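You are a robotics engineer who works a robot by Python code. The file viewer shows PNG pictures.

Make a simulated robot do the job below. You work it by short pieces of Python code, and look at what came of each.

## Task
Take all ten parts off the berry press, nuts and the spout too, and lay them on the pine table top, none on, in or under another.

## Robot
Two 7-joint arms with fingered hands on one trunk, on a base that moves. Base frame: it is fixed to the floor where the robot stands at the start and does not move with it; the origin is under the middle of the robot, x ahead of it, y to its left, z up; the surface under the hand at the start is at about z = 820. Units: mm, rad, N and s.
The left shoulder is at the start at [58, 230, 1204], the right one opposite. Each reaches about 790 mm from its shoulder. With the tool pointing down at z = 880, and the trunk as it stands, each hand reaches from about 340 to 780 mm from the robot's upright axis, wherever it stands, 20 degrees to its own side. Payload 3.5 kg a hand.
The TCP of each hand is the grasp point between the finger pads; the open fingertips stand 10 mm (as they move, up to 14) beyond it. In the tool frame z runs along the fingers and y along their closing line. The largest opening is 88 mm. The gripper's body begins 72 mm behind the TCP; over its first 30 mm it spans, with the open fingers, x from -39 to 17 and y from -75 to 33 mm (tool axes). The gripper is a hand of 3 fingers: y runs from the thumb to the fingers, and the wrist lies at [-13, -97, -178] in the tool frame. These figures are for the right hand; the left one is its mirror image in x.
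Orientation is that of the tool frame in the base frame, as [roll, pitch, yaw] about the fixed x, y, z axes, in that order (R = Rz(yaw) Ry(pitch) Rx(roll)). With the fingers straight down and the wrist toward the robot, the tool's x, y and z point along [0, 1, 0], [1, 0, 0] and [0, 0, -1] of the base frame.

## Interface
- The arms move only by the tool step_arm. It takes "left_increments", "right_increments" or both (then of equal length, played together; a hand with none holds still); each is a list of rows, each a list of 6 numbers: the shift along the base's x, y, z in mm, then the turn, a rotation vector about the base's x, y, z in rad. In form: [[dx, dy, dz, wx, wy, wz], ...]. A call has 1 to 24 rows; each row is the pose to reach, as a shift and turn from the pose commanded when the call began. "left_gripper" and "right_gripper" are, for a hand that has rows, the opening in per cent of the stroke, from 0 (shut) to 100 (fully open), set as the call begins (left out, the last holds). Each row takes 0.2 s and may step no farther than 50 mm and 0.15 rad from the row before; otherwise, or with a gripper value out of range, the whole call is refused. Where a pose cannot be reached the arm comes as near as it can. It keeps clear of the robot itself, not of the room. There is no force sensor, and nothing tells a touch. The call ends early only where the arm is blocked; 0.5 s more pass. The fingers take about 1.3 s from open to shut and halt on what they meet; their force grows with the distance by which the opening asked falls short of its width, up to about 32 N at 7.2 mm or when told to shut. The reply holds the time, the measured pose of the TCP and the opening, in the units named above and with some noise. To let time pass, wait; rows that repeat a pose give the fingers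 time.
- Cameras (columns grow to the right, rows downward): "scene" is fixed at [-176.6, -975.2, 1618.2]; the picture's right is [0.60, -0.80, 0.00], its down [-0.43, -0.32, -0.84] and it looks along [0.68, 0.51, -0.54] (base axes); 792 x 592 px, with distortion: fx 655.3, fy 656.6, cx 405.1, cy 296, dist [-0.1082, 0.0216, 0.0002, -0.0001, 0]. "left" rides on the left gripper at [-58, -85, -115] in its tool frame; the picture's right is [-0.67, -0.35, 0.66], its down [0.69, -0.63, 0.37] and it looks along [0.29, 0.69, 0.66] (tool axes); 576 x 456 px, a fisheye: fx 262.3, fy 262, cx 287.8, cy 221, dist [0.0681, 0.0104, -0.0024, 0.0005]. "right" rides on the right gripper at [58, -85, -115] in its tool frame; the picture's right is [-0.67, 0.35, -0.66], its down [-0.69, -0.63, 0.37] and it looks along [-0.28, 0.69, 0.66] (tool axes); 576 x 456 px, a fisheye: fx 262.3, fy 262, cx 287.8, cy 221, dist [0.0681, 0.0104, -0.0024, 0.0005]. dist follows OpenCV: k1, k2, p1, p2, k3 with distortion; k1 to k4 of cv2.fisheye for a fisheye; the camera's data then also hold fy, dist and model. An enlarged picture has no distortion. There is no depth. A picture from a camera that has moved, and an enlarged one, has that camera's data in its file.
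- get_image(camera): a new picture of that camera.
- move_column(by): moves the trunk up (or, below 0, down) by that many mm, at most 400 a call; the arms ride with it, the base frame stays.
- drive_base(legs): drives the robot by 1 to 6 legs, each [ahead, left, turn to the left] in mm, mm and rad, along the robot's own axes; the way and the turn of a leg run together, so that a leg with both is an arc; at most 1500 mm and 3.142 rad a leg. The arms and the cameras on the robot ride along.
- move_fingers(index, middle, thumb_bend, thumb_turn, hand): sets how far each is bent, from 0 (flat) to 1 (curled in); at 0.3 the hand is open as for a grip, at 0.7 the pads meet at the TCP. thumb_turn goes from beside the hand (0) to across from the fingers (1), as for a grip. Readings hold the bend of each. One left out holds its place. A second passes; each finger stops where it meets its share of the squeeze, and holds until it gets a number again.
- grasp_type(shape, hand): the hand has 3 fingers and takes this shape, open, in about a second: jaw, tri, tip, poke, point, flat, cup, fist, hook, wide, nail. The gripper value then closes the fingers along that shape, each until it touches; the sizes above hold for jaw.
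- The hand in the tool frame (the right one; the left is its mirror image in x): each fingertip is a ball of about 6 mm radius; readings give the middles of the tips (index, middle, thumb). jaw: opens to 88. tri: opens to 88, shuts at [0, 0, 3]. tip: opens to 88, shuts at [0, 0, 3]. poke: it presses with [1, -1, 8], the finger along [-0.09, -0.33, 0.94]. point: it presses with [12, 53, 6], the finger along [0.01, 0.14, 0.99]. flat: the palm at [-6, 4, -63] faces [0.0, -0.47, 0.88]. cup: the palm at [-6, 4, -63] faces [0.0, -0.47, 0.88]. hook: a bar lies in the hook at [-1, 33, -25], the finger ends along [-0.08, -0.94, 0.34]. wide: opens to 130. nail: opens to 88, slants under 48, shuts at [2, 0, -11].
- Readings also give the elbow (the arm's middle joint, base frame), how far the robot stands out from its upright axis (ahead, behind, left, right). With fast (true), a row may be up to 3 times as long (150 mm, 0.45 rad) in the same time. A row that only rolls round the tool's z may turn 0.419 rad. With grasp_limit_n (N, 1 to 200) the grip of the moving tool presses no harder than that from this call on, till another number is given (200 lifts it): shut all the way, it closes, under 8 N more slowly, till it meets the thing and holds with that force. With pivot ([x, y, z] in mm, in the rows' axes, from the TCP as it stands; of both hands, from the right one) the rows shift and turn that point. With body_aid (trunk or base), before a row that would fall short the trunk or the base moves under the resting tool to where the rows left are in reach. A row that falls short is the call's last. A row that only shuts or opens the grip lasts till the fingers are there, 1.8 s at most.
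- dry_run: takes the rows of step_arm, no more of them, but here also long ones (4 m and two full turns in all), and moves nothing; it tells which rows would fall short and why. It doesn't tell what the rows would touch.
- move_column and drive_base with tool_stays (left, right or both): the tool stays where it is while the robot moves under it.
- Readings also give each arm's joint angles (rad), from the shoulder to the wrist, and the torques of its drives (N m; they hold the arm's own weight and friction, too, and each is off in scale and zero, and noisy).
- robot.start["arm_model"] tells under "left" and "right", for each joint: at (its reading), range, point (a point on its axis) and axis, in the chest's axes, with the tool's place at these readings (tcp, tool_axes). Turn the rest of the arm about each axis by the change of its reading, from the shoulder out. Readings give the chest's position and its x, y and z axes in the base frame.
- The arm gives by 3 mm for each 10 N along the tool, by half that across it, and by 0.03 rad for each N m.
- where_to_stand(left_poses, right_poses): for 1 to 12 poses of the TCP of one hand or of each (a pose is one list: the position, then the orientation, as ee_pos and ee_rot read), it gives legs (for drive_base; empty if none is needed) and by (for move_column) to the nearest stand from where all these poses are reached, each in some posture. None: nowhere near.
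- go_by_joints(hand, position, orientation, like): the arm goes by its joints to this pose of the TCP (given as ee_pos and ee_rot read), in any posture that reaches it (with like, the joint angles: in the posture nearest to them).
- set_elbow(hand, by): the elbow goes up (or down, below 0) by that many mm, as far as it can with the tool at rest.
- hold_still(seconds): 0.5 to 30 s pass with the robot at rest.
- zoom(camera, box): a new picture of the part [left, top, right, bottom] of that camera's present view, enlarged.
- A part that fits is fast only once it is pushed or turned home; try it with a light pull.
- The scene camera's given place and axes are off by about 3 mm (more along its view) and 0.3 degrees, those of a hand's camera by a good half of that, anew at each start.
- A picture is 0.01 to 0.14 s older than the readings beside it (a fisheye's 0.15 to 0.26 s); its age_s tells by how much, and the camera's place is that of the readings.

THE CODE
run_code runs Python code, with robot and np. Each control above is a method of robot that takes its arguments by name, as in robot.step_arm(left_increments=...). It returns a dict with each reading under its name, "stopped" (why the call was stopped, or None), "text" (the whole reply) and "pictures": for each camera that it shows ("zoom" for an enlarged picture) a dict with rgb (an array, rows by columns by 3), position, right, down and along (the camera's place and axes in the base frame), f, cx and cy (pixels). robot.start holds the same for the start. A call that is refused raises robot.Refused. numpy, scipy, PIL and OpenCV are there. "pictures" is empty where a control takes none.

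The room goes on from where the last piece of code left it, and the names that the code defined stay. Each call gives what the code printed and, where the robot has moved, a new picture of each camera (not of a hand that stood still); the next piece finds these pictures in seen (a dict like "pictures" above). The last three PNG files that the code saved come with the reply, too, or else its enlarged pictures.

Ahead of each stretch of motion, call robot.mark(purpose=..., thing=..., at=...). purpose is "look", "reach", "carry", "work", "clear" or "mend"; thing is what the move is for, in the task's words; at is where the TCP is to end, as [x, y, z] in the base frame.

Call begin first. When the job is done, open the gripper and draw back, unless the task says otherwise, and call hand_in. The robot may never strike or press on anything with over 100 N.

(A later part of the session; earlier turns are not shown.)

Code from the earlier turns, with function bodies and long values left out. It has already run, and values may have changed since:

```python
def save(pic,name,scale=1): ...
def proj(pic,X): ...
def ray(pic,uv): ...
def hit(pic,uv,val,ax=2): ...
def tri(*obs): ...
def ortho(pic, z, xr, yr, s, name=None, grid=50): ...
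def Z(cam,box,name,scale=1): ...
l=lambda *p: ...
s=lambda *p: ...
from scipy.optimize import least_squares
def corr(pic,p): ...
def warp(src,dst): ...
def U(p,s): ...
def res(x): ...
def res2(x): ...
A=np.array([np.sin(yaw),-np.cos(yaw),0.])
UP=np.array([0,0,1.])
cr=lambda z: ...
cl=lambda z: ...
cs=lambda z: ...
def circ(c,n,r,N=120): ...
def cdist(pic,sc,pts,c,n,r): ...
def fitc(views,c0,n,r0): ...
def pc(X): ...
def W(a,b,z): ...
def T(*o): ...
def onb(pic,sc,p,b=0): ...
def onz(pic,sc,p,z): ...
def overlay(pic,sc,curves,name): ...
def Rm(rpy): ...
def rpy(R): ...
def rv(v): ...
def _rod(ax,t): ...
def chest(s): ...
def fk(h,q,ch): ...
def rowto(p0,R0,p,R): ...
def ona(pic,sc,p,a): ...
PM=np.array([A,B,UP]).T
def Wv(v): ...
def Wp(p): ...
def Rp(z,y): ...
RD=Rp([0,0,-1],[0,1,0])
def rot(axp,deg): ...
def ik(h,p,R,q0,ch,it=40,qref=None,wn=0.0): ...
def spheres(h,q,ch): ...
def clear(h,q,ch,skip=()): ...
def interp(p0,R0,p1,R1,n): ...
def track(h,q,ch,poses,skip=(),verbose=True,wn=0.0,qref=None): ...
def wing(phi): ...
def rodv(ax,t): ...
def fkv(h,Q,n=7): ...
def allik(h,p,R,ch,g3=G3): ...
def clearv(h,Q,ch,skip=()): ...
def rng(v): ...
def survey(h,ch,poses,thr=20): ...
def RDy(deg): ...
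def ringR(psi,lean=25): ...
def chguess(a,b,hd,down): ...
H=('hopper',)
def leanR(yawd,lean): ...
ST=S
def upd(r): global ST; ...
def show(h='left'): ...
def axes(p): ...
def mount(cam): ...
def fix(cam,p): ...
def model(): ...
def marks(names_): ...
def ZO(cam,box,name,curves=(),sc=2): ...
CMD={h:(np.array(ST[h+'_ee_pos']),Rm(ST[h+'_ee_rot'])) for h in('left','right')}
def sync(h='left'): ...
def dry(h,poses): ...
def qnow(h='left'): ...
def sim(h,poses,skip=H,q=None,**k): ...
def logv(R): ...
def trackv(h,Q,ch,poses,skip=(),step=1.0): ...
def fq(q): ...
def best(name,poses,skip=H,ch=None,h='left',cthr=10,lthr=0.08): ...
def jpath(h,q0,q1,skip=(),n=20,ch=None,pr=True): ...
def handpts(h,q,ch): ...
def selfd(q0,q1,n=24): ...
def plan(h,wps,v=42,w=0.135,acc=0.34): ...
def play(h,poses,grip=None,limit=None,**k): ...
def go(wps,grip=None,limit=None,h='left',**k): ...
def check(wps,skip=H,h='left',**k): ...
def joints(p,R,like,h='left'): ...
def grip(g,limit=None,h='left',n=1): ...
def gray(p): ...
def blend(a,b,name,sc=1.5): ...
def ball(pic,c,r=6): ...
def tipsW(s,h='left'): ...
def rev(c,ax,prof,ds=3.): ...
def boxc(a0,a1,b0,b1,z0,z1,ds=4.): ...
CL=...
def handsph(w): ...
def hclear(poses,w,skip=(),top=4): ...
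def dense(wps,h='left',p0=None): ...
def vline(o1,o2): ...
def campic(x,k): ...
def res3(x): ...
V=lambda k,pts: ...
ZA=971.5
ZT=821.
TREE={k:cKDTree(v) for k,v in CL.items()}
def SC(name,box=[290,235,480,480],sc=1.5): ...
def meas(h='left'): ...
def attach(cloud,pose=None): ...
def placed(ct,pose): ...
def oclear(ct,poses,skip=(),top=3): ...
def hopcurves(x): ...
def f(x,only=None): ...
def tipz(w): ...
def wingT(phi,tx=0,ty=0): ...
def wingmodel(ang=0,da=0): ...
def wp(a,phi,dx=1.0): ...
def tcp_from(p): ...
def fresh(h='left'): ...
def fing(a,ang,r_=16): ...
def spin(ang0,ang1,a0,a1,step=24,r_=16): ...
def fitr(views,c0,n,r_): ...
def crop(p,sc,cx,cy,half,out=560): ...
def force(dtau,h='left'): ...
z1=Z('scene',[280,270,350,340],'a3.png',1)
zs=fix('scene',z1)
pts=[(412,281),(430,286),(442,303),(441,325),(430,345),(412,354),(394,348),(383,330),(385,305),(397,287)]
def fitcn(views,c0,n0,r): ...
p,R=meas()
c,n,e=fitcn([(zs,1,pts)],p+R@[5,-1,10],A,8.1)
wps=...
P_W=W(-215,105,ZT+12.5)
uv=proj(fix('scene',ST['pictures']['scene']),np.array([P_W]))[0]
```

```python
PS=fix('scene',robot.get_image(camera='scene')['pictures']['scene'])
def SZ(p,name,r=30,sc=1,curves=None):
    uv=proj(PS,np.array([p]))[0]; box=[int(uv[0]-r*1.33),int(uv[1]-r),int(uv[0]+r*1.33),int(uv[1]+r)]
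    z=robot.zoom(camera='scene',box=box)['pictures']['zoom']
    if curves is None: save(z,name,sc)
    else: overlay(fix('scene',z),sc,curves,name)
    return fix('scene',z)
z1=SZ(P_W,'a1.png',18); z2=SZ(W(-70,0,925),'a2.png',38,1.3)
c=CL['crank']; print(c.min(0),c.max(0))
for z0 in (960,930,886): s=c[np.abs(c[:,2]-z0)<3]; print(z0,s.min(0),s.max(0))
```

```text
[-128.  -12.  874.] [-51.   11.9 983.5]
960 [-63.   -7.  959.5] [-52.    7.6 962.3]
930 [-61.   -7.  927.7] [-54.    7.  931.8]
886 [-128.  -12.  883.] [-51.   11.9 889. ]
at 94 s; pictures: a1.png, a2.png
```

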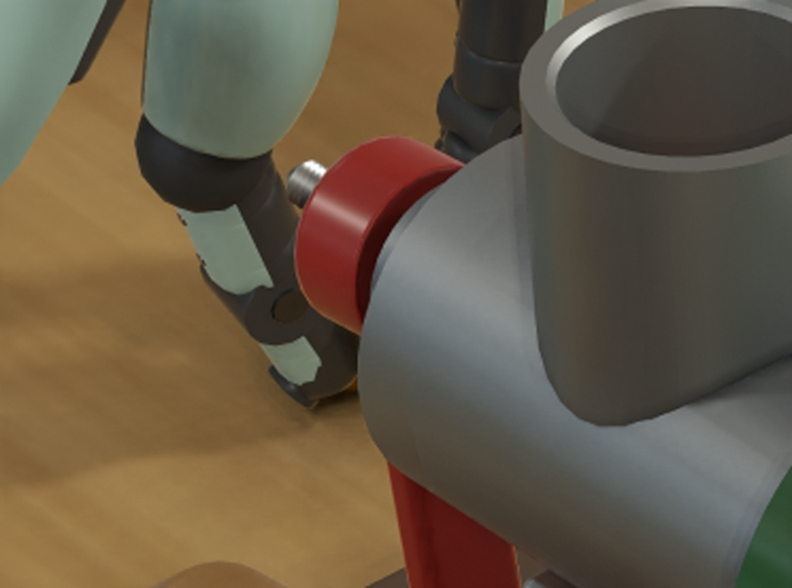

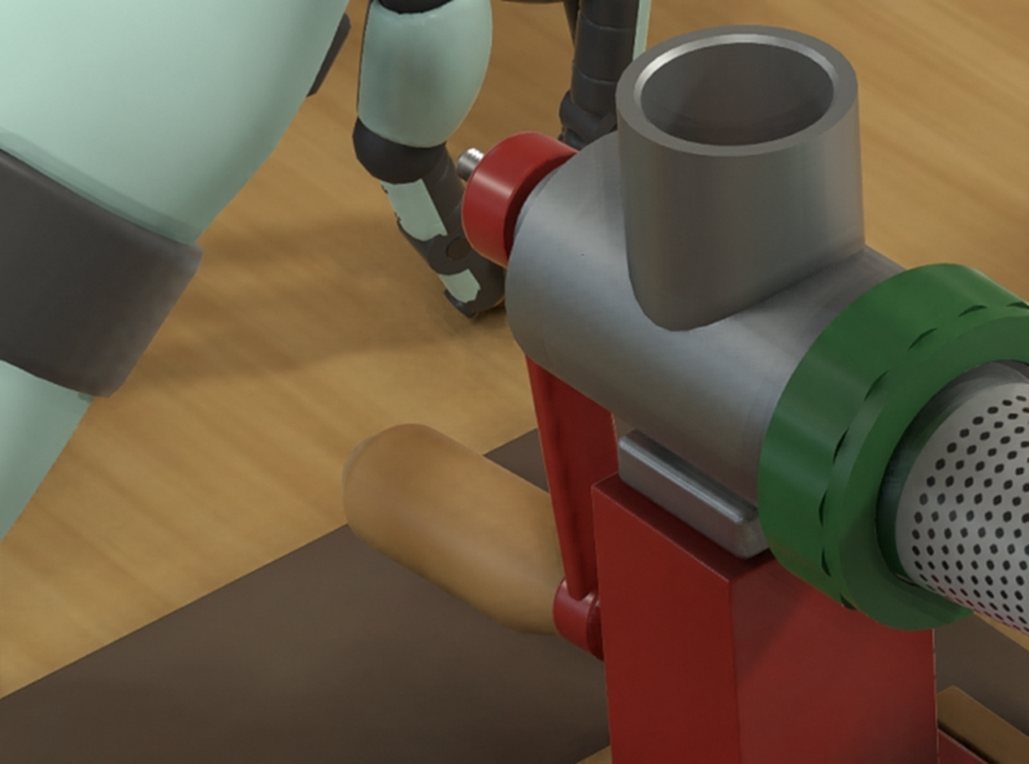

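```python
WC=np.array([-1.5,971.8])
wps=[(W(-215,104,875),RD,0.7,20),(W(-160,25,962),rot([0,1,0],25)@wing(-90),1,40),wp(-100,-90,1.5)+(0.7,15),wp(-62.5,-90,1.5)+(0.35,)]
r=check(wps); hc=hclear(dense(wps),42,H); print(hc)
if r['e'][0]<2:
    robot.mark(purpose='clear',thing='wing nut',at=wps[0][0].tolist())
    grip(48)
    z3=Z('left',[250,225,380,335],'a1.png',1.0)
    robot.mark(purpose='reach',thing='crank',at=wps[-1][0].tolist())
    go(wps); show(); print([pc(t) for t in tipsW(ST)])
    z3=Z('left',[230,215,380,345],'a2.png',1.5); z2=SZ(W(-58,0,965),'a3.png',25,1.2)
```

```text
rows 18 e 0 lim 0.72 vmax 0.05 (31, 'fore', 'wall') [0.3 0.6 -0.2 1.8 2.0 -0.7 0.6] | every row is in reach
[((9, 'index', 49), 'crank'), ((10, 'thumb', 0), 'table'), ((12, 'index', 50), 'body'), ((40, 'middle', 50), 'base')]
rows 1 off [ 0.3  0.2 -1.2] [-2.0, -2.0, 2.0] mrad
   width 40.7 tips [[-4.7, 26.8, 3.2], [8.9, 26.8, 3.0], [0.5, -29.2, 2.4]]
rows 18 off [ 0.5 -0.8  0.2] [1.0, -3.0, -3.0] mrad
t 99.6 left tcp [-62.   -2.3 973.5] z [1.0, -0.003, 0.003] y [0.003, 1.0, 0.001] w 40.7
   q [0.291, 0.586, -0.211, 1.77, 2.04, -0.672, 0.559] elbow [-331.8 -367.5  927.6] tips [[-4.7, 26.8, 3.2], [8.9, 26.8, 3.0], [0.5, -29.2, 2.4]] tau [9.03, 3.48, 4.28, 3.22, 0.09, 0.03, 0.0]
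[array([-58.7,  24.5, 978.2]), array([-58.9,  24.5, 964.6]), array([-59.7, -31.5, 973. ])]
at 100 s; pictures: scene, left, a1.png, a2.png, a3.png
```

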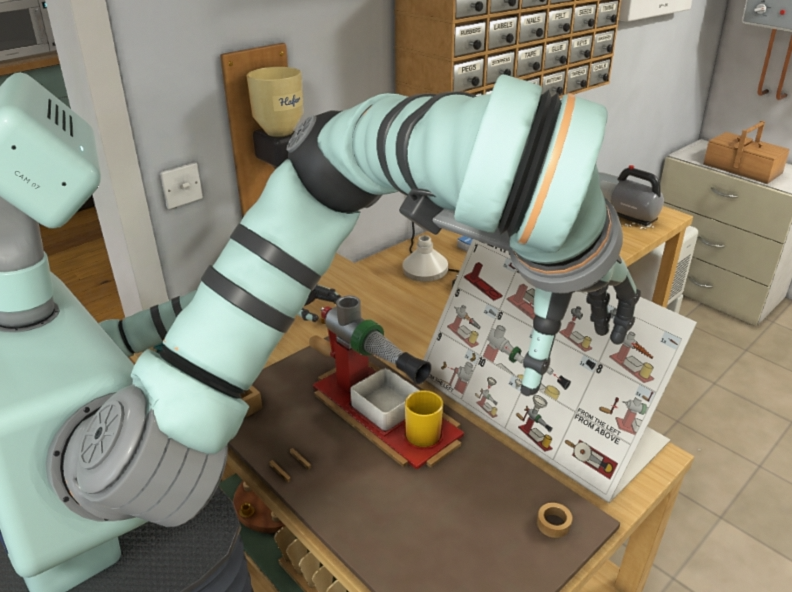

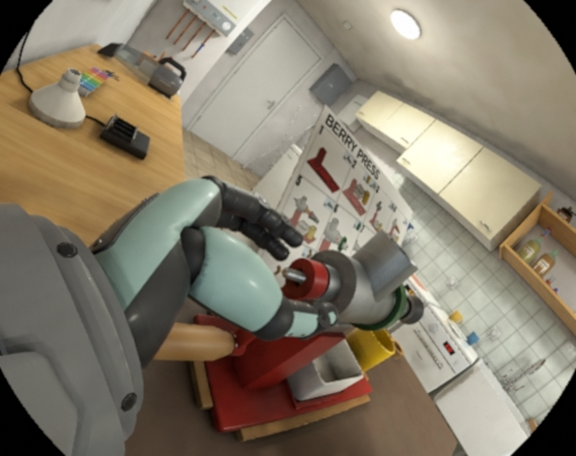

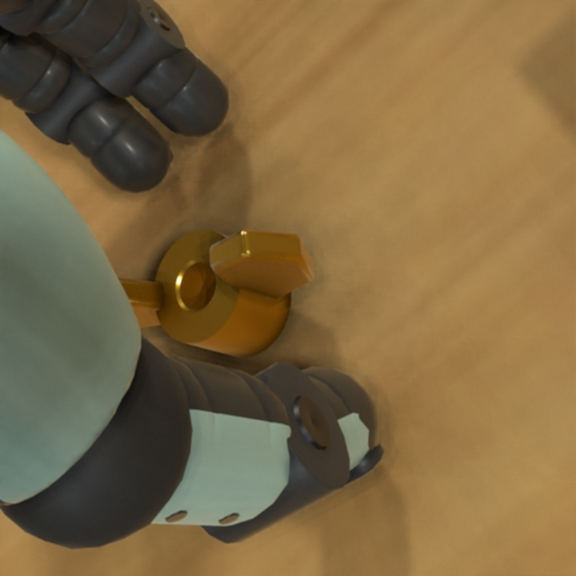

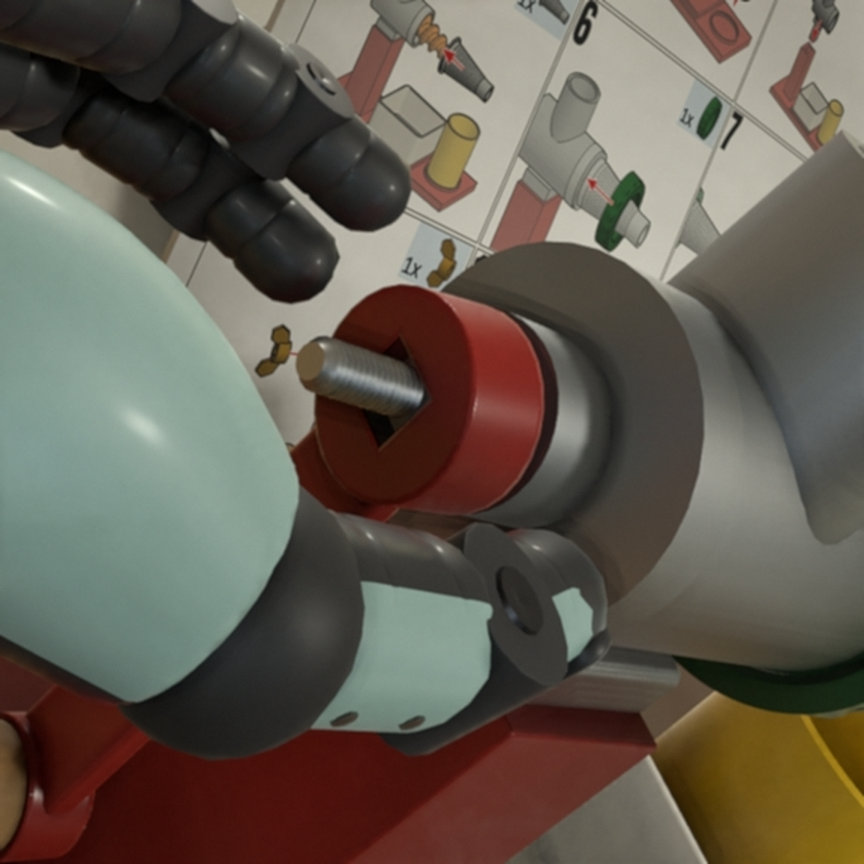

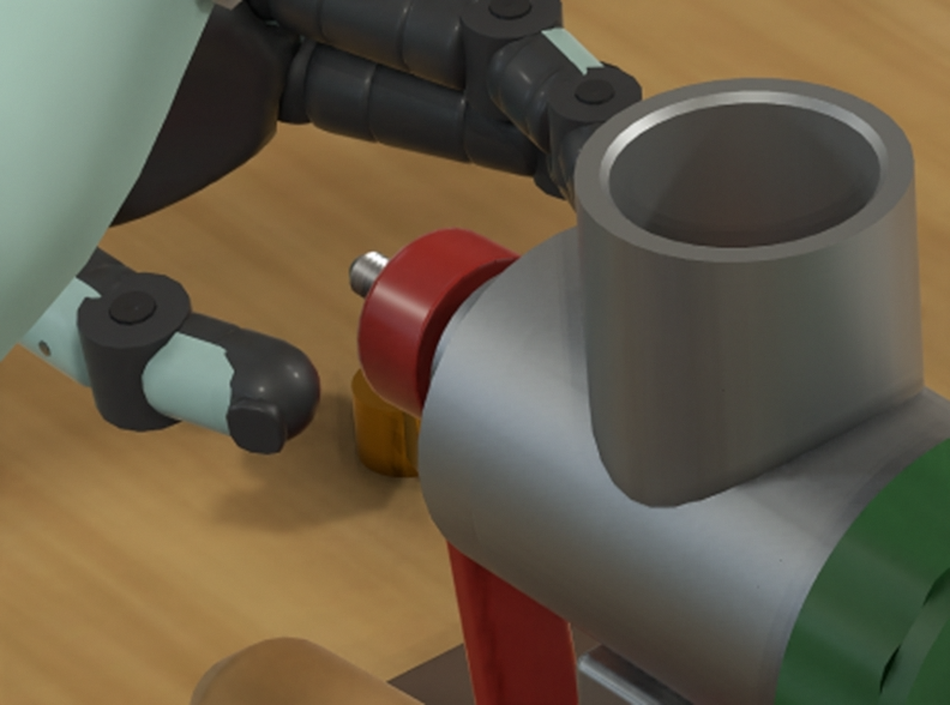

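```python
zl=fix('left',z3)
o_l=[(316,420),(322,375),(345,318),(380,291),(410,286),(450,308),(472,360),(470,410),(445,470),(400,506),(355,500),(325,465)]
o_s=[(358,330),(366,298),(385,270),(415,243),(440,231)]
x,e=fitc([(zl,1.5,o_l),(z2,1.2,o_s)],W(-64,-2,971),A,11.7); print(pc(x[:3]),x[3],e)
i_l=[(515,320),(537,355),(543,400),(530,455),(500,500)]
i_s=[(419,380),(422,345),(437,310),(465,277),(500,260)]
x2,e=fitc([(zl,1.5,i_l),(z2,1.2,i_s)],W(-53,-2,971),A,11.7); print(pc(x2[:3]),x2[3],e)
p,R=meas(); print((x[:3]-p)@R,(x2[:3]-p)@R)
```

```text
[-63.4  -2.3 971.5] 11.584654694366403 0.5798201353475646
[-51.7  -1.2 971.5] 12.574558553334052 0.41826299582768534
[ 2.  -0.  -1.4] [ 2.   1.1 10.3]
at 100 s; pictures: none, as the robot has not moved
```

```python
grip(0,30)
p,R=CMD['left']; tau0=np.array(ST['left_joint torques'])
robot.mark(purpose='work',thing='crank',at=(p-32*A).tolist())
go([(p-12*A,R,0.12,2),(p-32*A,R,0.25)]); show()
z3=Z('left',[150,215,380,445],'a2.png',1.5); z2=SZ(W(-90,0,930),'a3.png',45,1.2)
```

```text
rows 1 off [ 0.3 -0.9  0.5] [0.0, -3.0, -4.0] mrad
   width 18.7 tips [[-5.4, 12.6, 3.0], [10.2, 15.4, 3.0], [-1.2, -13.2, 3.1]]
rows 6 off [0.  0.8 1. ] [-1.0, -5.0, -5.0] mrad
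t 102.8 left tcp [-94.5  -0.7 974.3] z [1.0, -0.005, 0.005] y [0.005, 1.0, -0.0] w 15.1
   q [0.267, 0.613, -0.143, 1.738, 2.149, -0.757, 0.518] elbow [-339.2 -375.5  930.7] tips [[-3.4, 11.4, 2.3], [8.6, 14.5, 3.8], [-1.2, -13.2, 3.1]] tau [8.73, 4.46, 4.69, 3.36, 0.23, 0.14, 0.01]
at 103 s; pictures: scene, left, a2.png, a3.png
```

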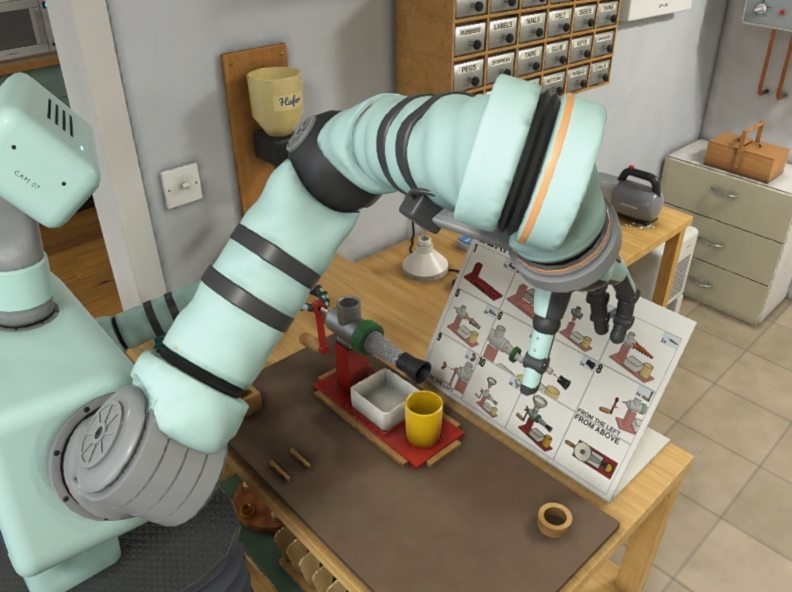

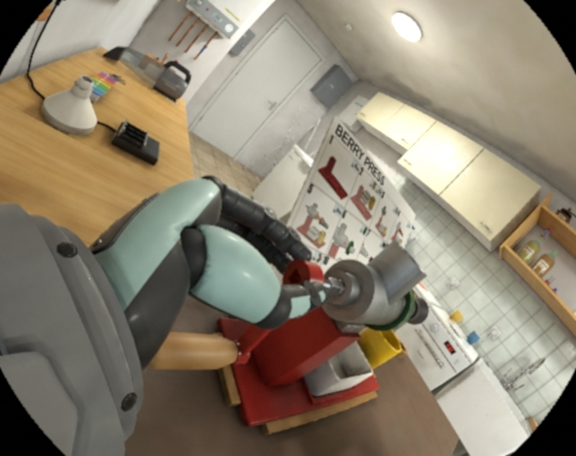

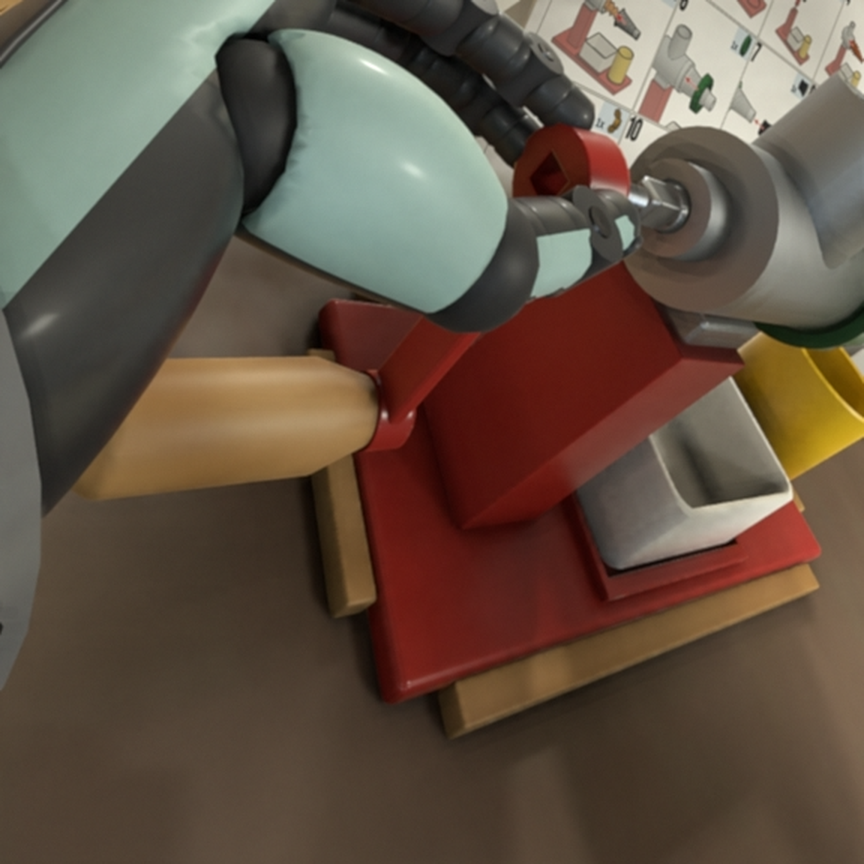

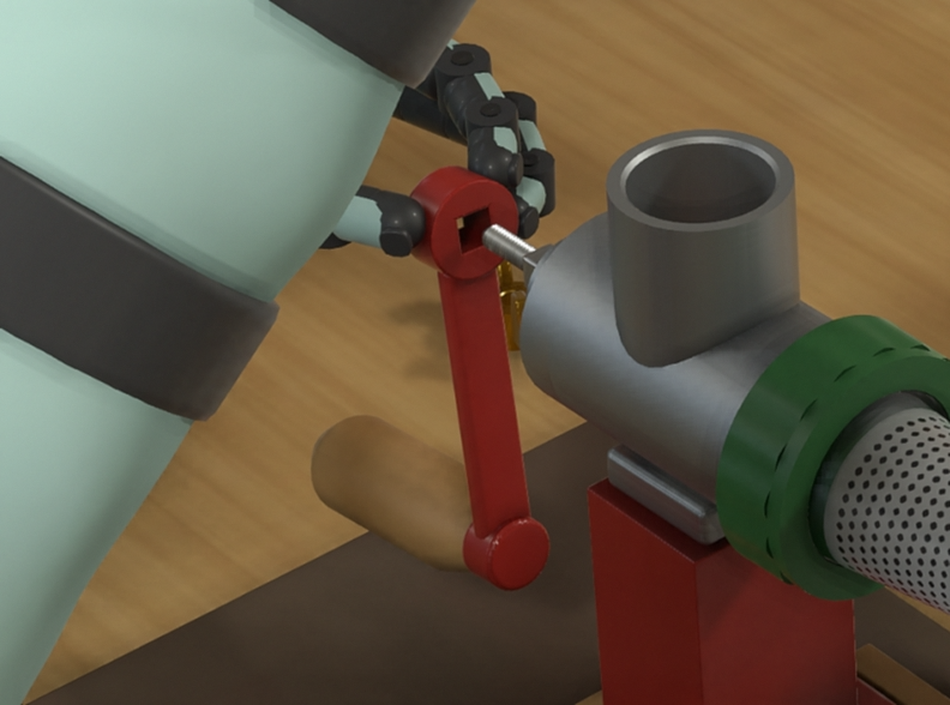

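```python
z3=Z('left',[230,215,380,345],'a2.png',1.5); z4=SZ(W(-88,0,968),'a3.png',14,1.2)
```

```text
at 103 s; pictures: a2.png, a3.png
```

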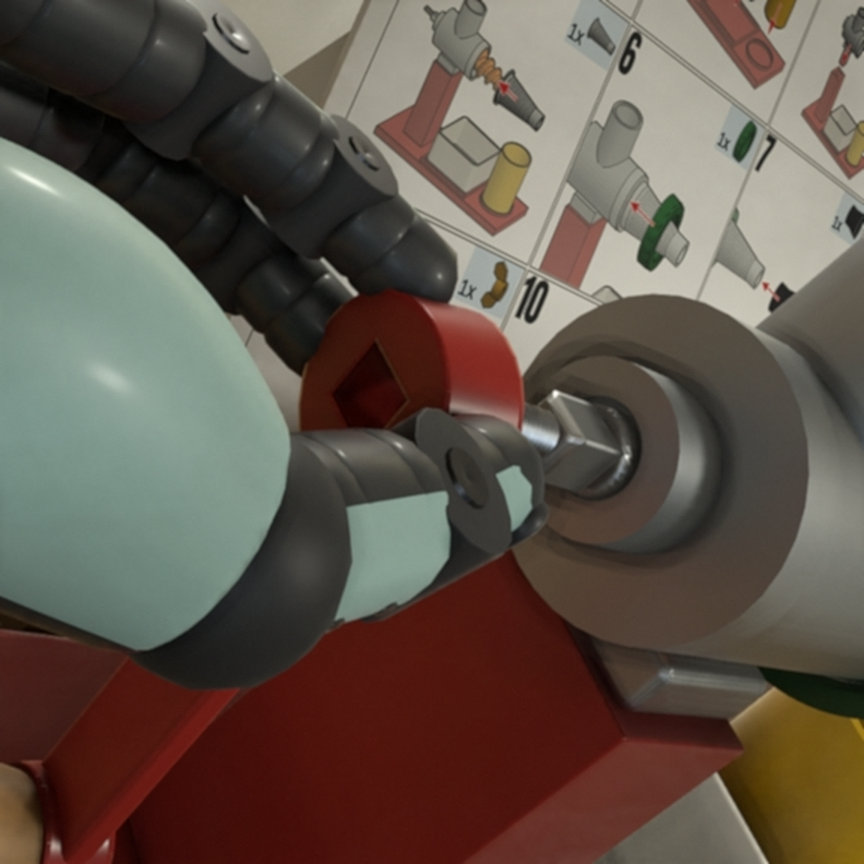

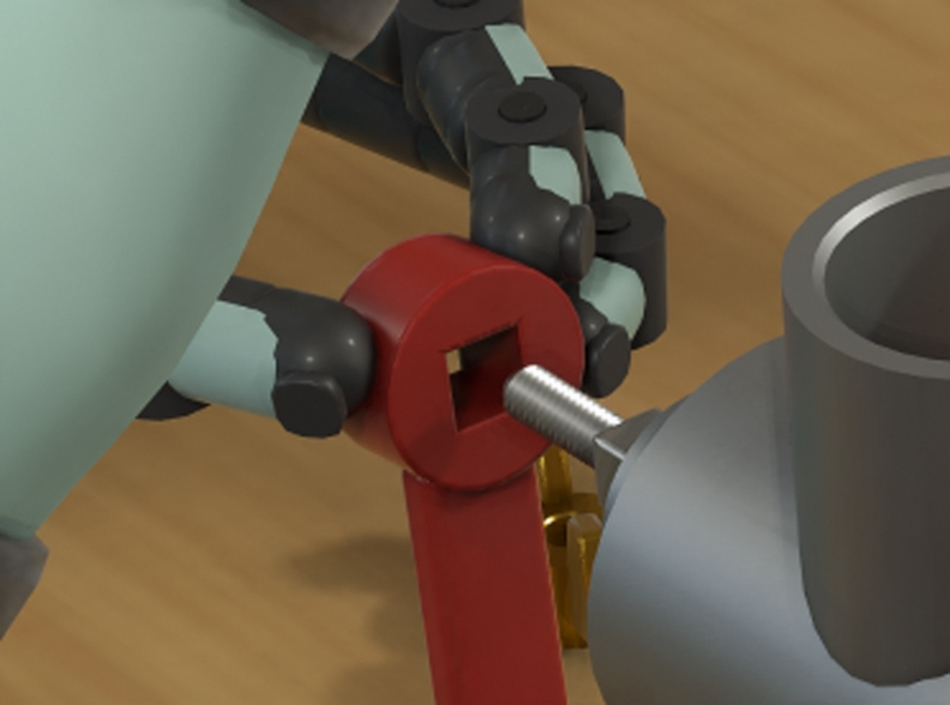

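```python
ct=attach(CL['crank']+[-0.5,-2.3,-2.6],(W(-62,-2.3,973.5),wing(-90))); TREE.pop('crank',None)
from scipy.spatial import cKDTree
CL['wing']=np.array([[-220+x_,105+y_,ZT+z_] for x_ in range(-19,20,2) for y_ in (-8,0,8) for z_ in (0,11,22) if abs(x_)<9 or y_==0],float); TREE['wing']=cKDTree(CL['wing'])
RB=lambda th: rot([0,1,0],th)@wing(-90)
P_C=W(-232,52,ZT+11.5)
wps=[(W(-150,38,960),RB(20),0.55,40),(W(-222,52,895),RB(62),0.55,30),(W(-232,52,850),RD,0.5,10),(P_C,RD,0.15)]
H=('hopper','crank','handle')
check(wps); D_=dense(wps); print(hclear(D_,16,H)); print(oclear(ct,D_[:-6],H,5)); print(placed(ct,wps[-1]).min(0),placed(ct,wps[-1]).max(0))
```

```text
rows 26 e 0 lim 0.73 vmax 0.07 (25, 'fore', 'wall') [0.7 0.9 -0.6 1.7 1.0 -1.2 1.1] | every row is in reach
[((2, 'thumb', 42), 'table'), ((3, 'thumb', 42), 'shirt'), ((17, 'index', 42), 'wing'), ((31, 'palm', 28), 'shelf')]
[((17, 31), 'table'), ((20, 14), 'shirt'), ((30, 7), 'mat'), ((36, 36), 'wing'), ((39, 0), 'body')]
[-334.1   40.   822. ] [-224.6   63.9  899. ]
at 103 s; pictures: scene
```

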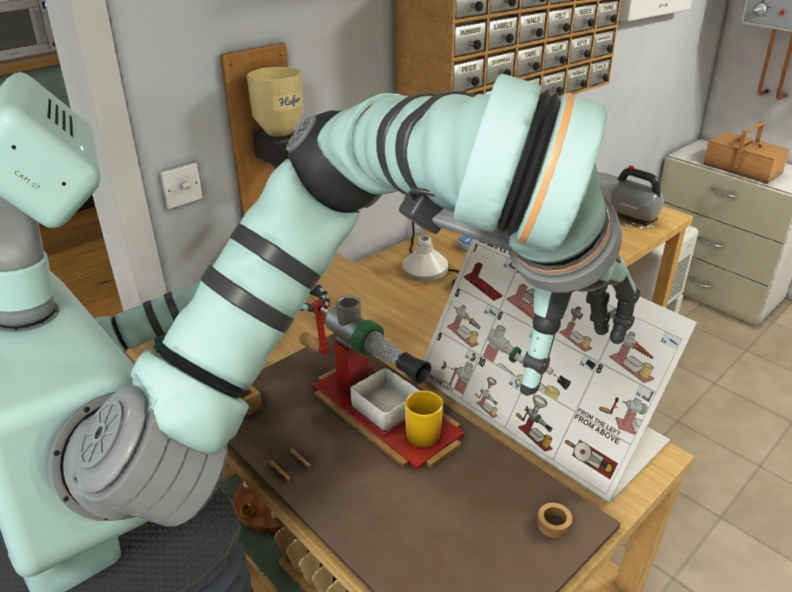

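```python
P_C=W(-232,58,ZT+11.5)
wps=[(W(-150,42,960),RB(20),0.55,40),(W(-222,58,895),RB(62),0.55,30),(W(-232,58,850),RD,0.5,10),(P_C,RD,0.15)]
robot.mark(purpose='carry',thing='crank',at=P_C.tolist())
go(wps); show()
z3=Z('left',[150,215,380,445],'a2.png',1.3); z2=SZ(W(-270,58,850),'a3.png',35,1.2)
```

```text
rows 26 off [ 0.8  0.1 -0.5] [-1.0, 6.0, -0.0] mrad
t 109.7 left tcp [-231.2   58.1  832. ] z [-0.006, -0.001, -1.0] y [0.0, 1.0, -0.001] w 15.1
   q [0.667, 0.946, -0.653, 1.639, 0.998, -1.234, 1.072] elbow [-387.5 -287.8 1028.4] tips [[-3.4, 11.4, 2.3], [10.3, 13.3, 3.6], [-2.1, -14.2, 2.3]] tau [10.77, 5.81, 6.04, 1.15, -0.37, 0.0, 0.06]
at 110 s; pictures: scene, left, a2.png, a3.png
```

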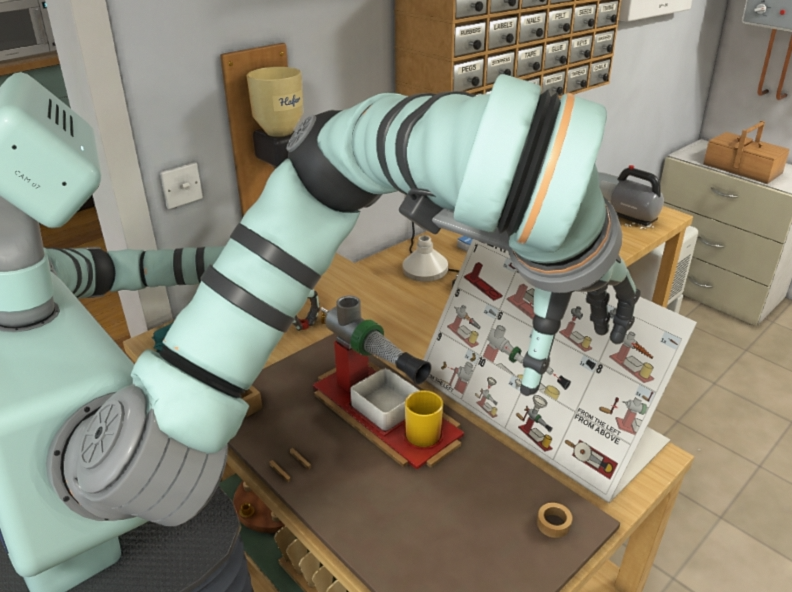

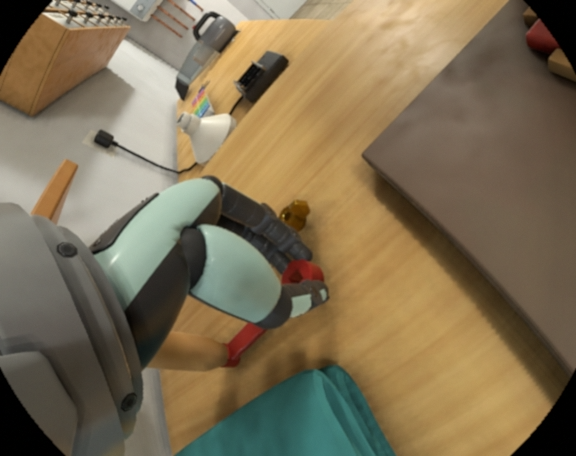

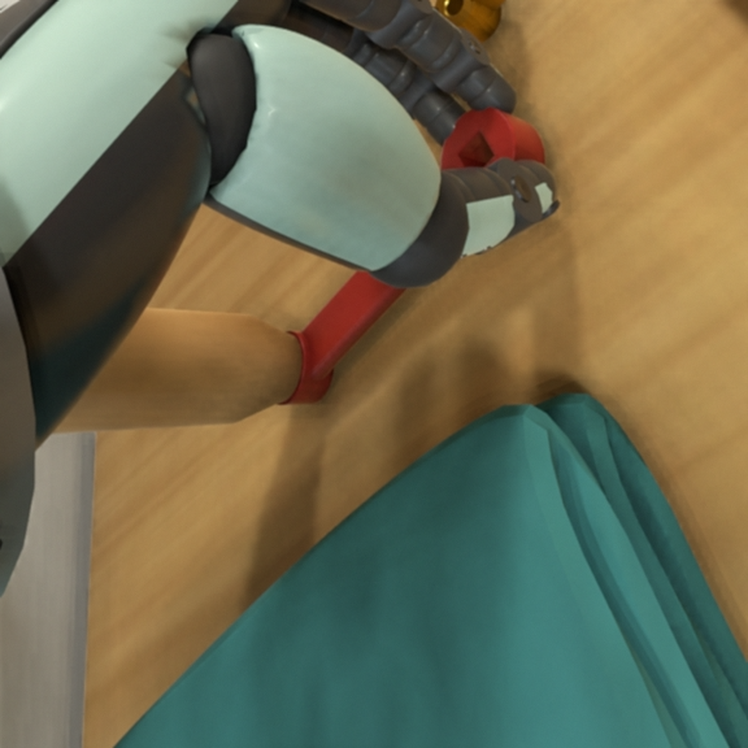

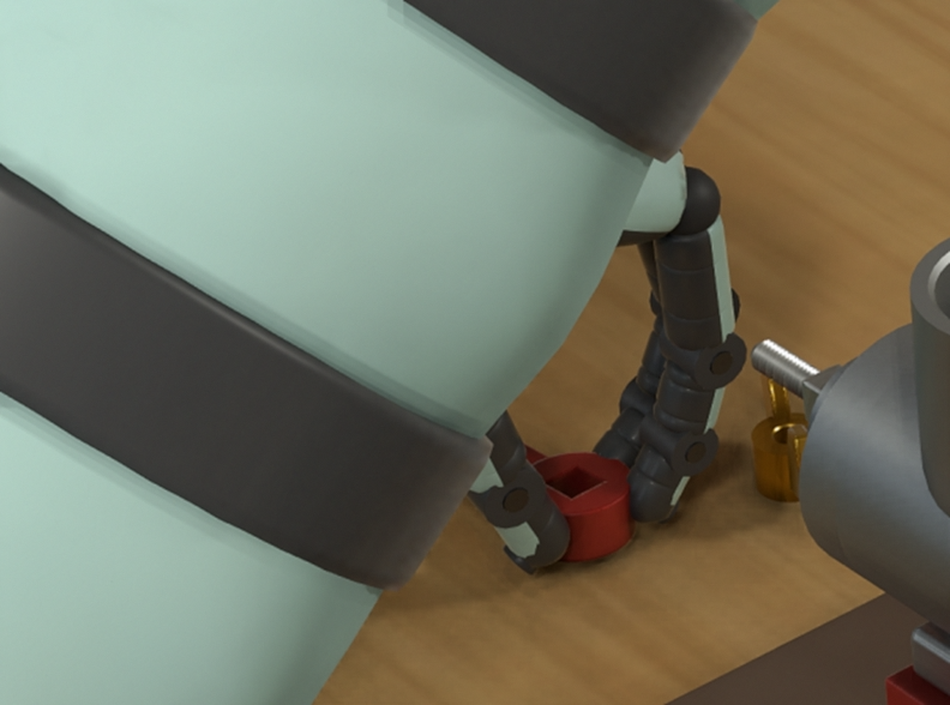

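```python
CL['crank']=placed(ct,meas()); TREE['crank']=cKDTree(CL['crank'])
cur=[circ(W(172,0,ZA),A,20.5),circ(W(128,0,ZA),A,15.5),circ(W(146,0,ZA),A,15.5),circ(W(54,0,ZA),A,29),circ(W(35.5,0,ZA),A,29)]
z2=SZ(W(105,0,ZA),'a3.png',40,1.4,cur)
P_S=W(143,0,ZA-1)
wps=[(W(-230,58,900),RD,0.8,30),(W(-110,55,1050),RD,1,60),(W(135,5,1060),RD,1,40),(P_S+30*UP,RD,0.7,10),(P_S,RD,0.4)]
r=check(wps); print(hclear(dense(wps),48,('hopper',),5))
```

```text
rows 18 e 0 lim 0.67 vmax 0.06 (30, 'upper', 'wall') [1.4 0.3 -1.1 1.6 1.3 -2.0 2.1] | every row is in reach
[((0, 'thumb', 0), 'shirt'), ((1, 'index', 0), 'wing'), ((8, 'index', 96), 'spout'), ((8, 'thumb', 0), 'table'), ((11, 'thumb', 97), 'screen')]
at 110 s; pictures: scene, a3.png
```

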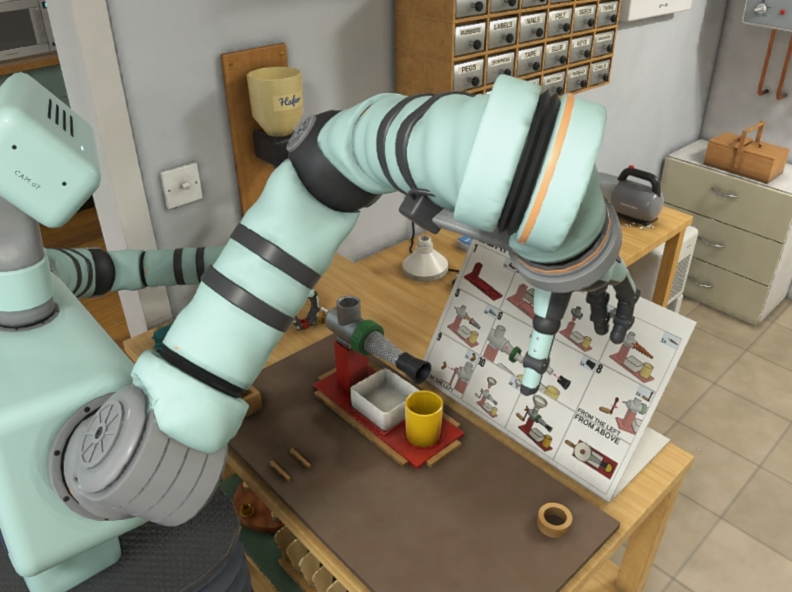

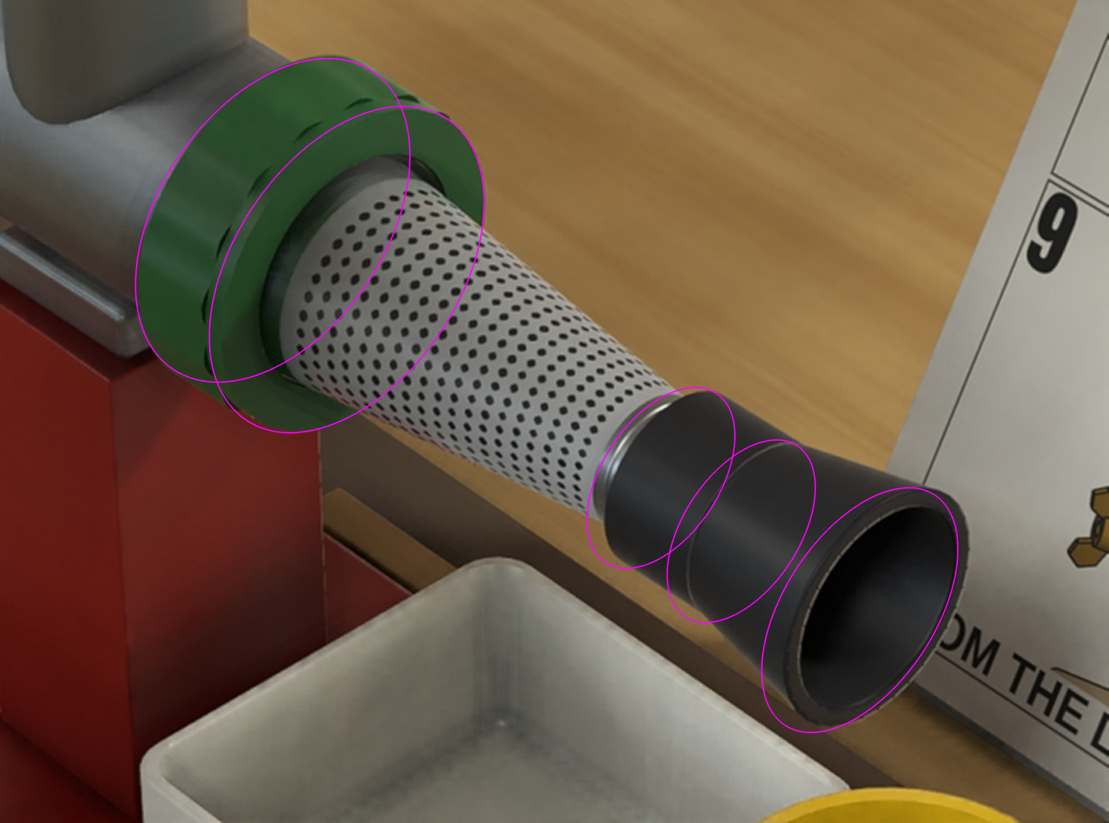

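```python
pts=[(783,660),(795,590),(840,525),(900,493),(940,492),(965,520),(966,580),(935,655),(880,710),(830,726),(795,705)]
f=lambda x: cdist(z2,1.4,pts,W(x[0],x[1],ZA),A,x[2]); s_=least_squares(f,[172,2,20.5]); print(s_.x,np.abs(s_.fun).max())
bs=s_.x[1]*143/172
P_S=W(143,bs,ZA-1)
wps=[(W(-230,58,900),RD,0.8,30),(W(-110,55,1050),RD,1,60),(W(130,8,1055),RD,1,40),(P_S+42*UP,RD,0.6)]
robot.mark(purpose='clear',thing='crank',at=wps[0][0].tolist())
grip(41)
z3=Z('left',[150,215,380,445],'a1.png',1.0)
robot.mark(purpose='reach',thing='spout',at=P_S.tolist())
go(wps); show()
z3=fix('left',Z('left',[250,150,480,380],'a2.png',1.6)); z2=SZ(W(105,0,ZA+15),'a3.png',45,1.4,cur)
```

```text
[173.1   2.3  19.9] 0.8216074033342022
rows 1 off [ 0.8 -0.  -0.6] [-3.0, 4.0, -0.0] mrad
   width 35.7 tips [[-4.6, 23.6, 3.0], [8.6, 24.7, 3.0], [-0.1, -25.8, 2.1]]
rows 16 off [ 0.9 -1.   0.6] [-1.0, 4.0, -0.0] mrad
t 115.4 left tcp [ 143.9    0.9 1013.1] z [-0.004, -0.001, -1.0] y [0.0, 1.0, -0.001] w 36.1
   q [1.494, 0.304, -1.044, 1.581, 1.464, -2.129, 2.128] elbow [-149.8 -142.  1138.6] tips [[-4.6, 23.6, 3.0], [8.6, 24.7, 3.0], [-0.1, -25.8, 2.1]] tau [14.98, 2.04, 6.66, -0.04, -0.47, -0.29, 0.04]
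at 115 s; pictures: scene, left, a1.png, a2.png, a3.png
```

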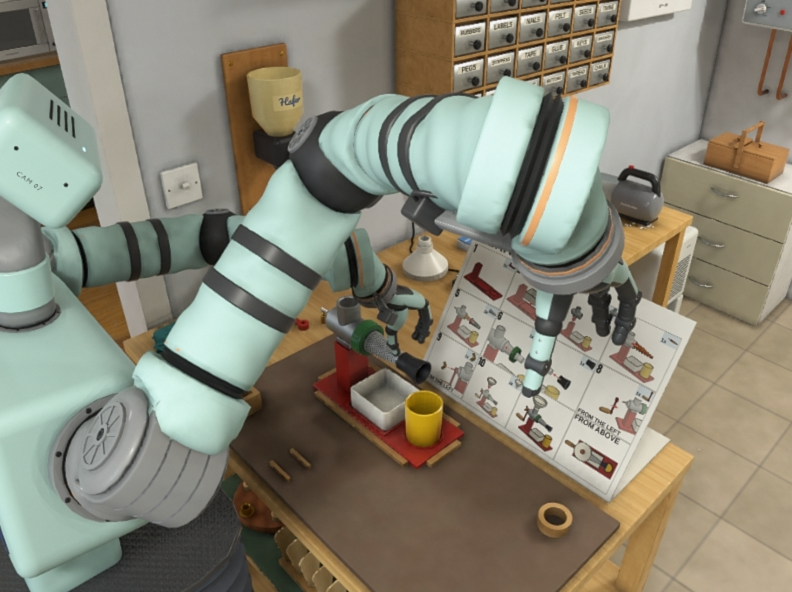

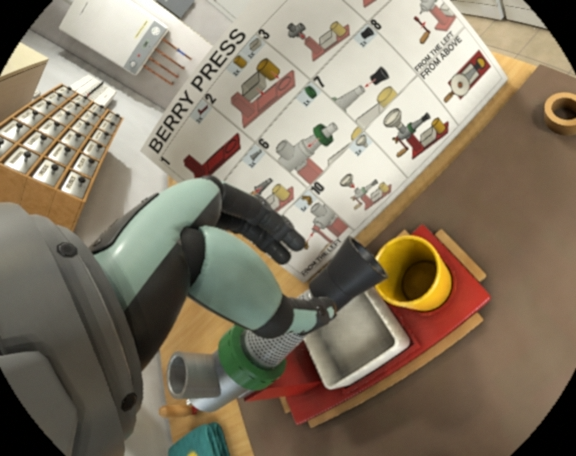

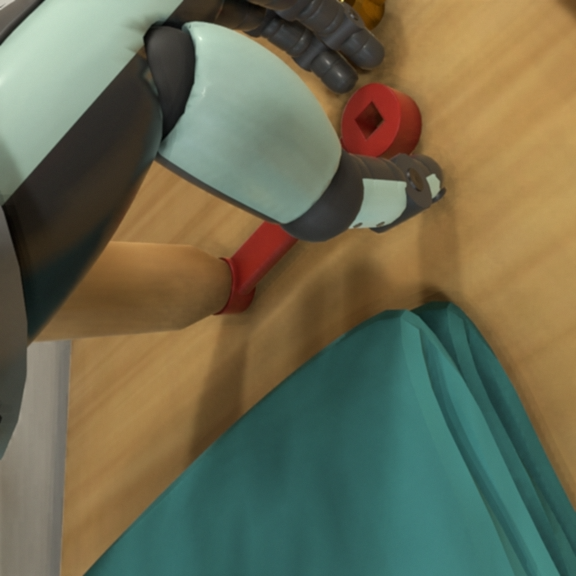

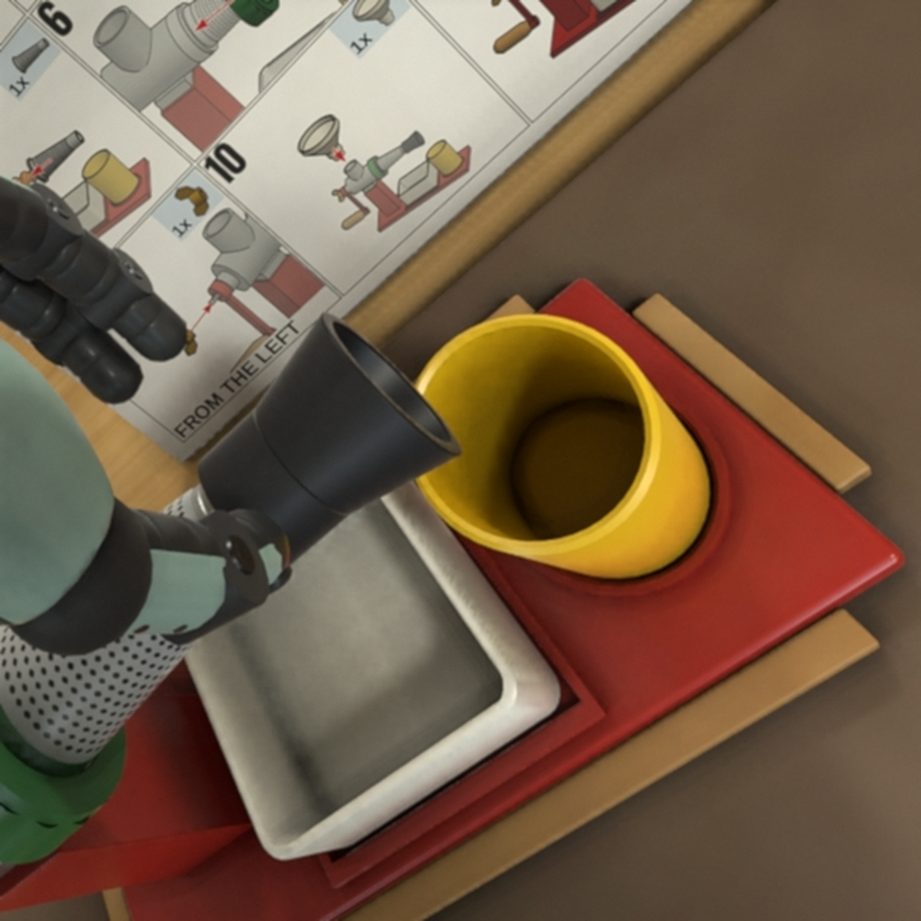

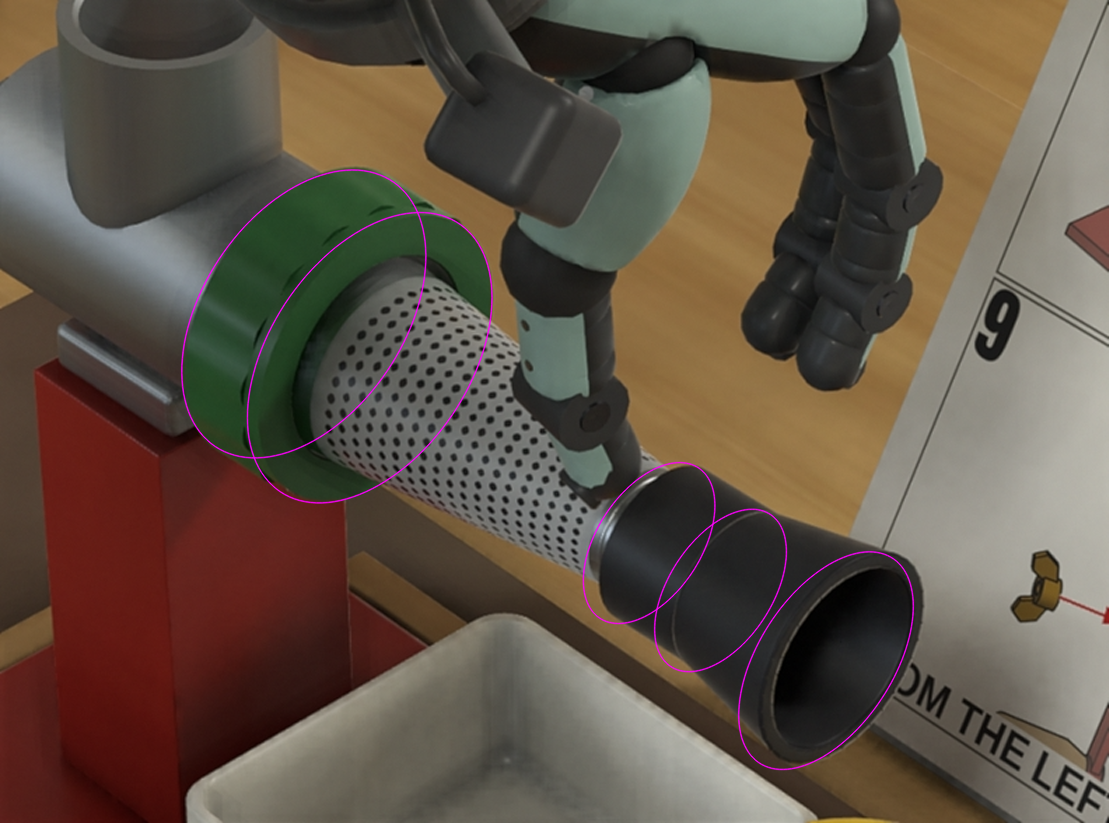

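```python
e_l=[(327,313),(360,335),(400,370),(440,415),(460,452),(430,447),(390,415),(355,375),(332,335)]
e_s=[(758,700),(770,638),(810,582),(865,556),(900,557),(921,585),(922,630),(895,697),(845,748),(800,763),(770,745)]
x,e=fitc([(z3,1.6,e_l),(z2,1.4,e_s)],W(173,2,ZA),A,20); print(pc(x[:3]),x[3],e)
c=pc(x[:3]); P_S=W(c[0]-29.5,c[1]*0.83,c[2]-1.5); print(pc(P_S))
if abs(c[0]-173)<3 and abs(c[2]-ZA)<3:
    robot.mark(purpose='reach',thing='spout',at=P_S.tolist())
    go([(P_S,RD,0.3)],grip=55); grip(0,25); show()
    z3=fix('left',Z('left',[230,190,400,360],'a2.png',1.5)); z2=SZ(W(105,0,ZA),'a3.png',45,1.4,cur)
```

```text
[168.1   7.  965.8] 20.26299730918912 1.1657867846521
[138.6   5.8 964.3]
at 115 s; pictures: none, as the robot has not moved
```

```python
z3=fix('left',robot.zoom(camera='left',box=[200,170,500,450])['pictures']['zoom'])
overlay(z3,2,model(),'a2.png')
print(pc(fresh()[0]) if isinstance(fresh(),tuple) else pc(fresh()))
```

```text
[ 141.5    1.  1015.6]
at 115 s; pictures: a2.png
```

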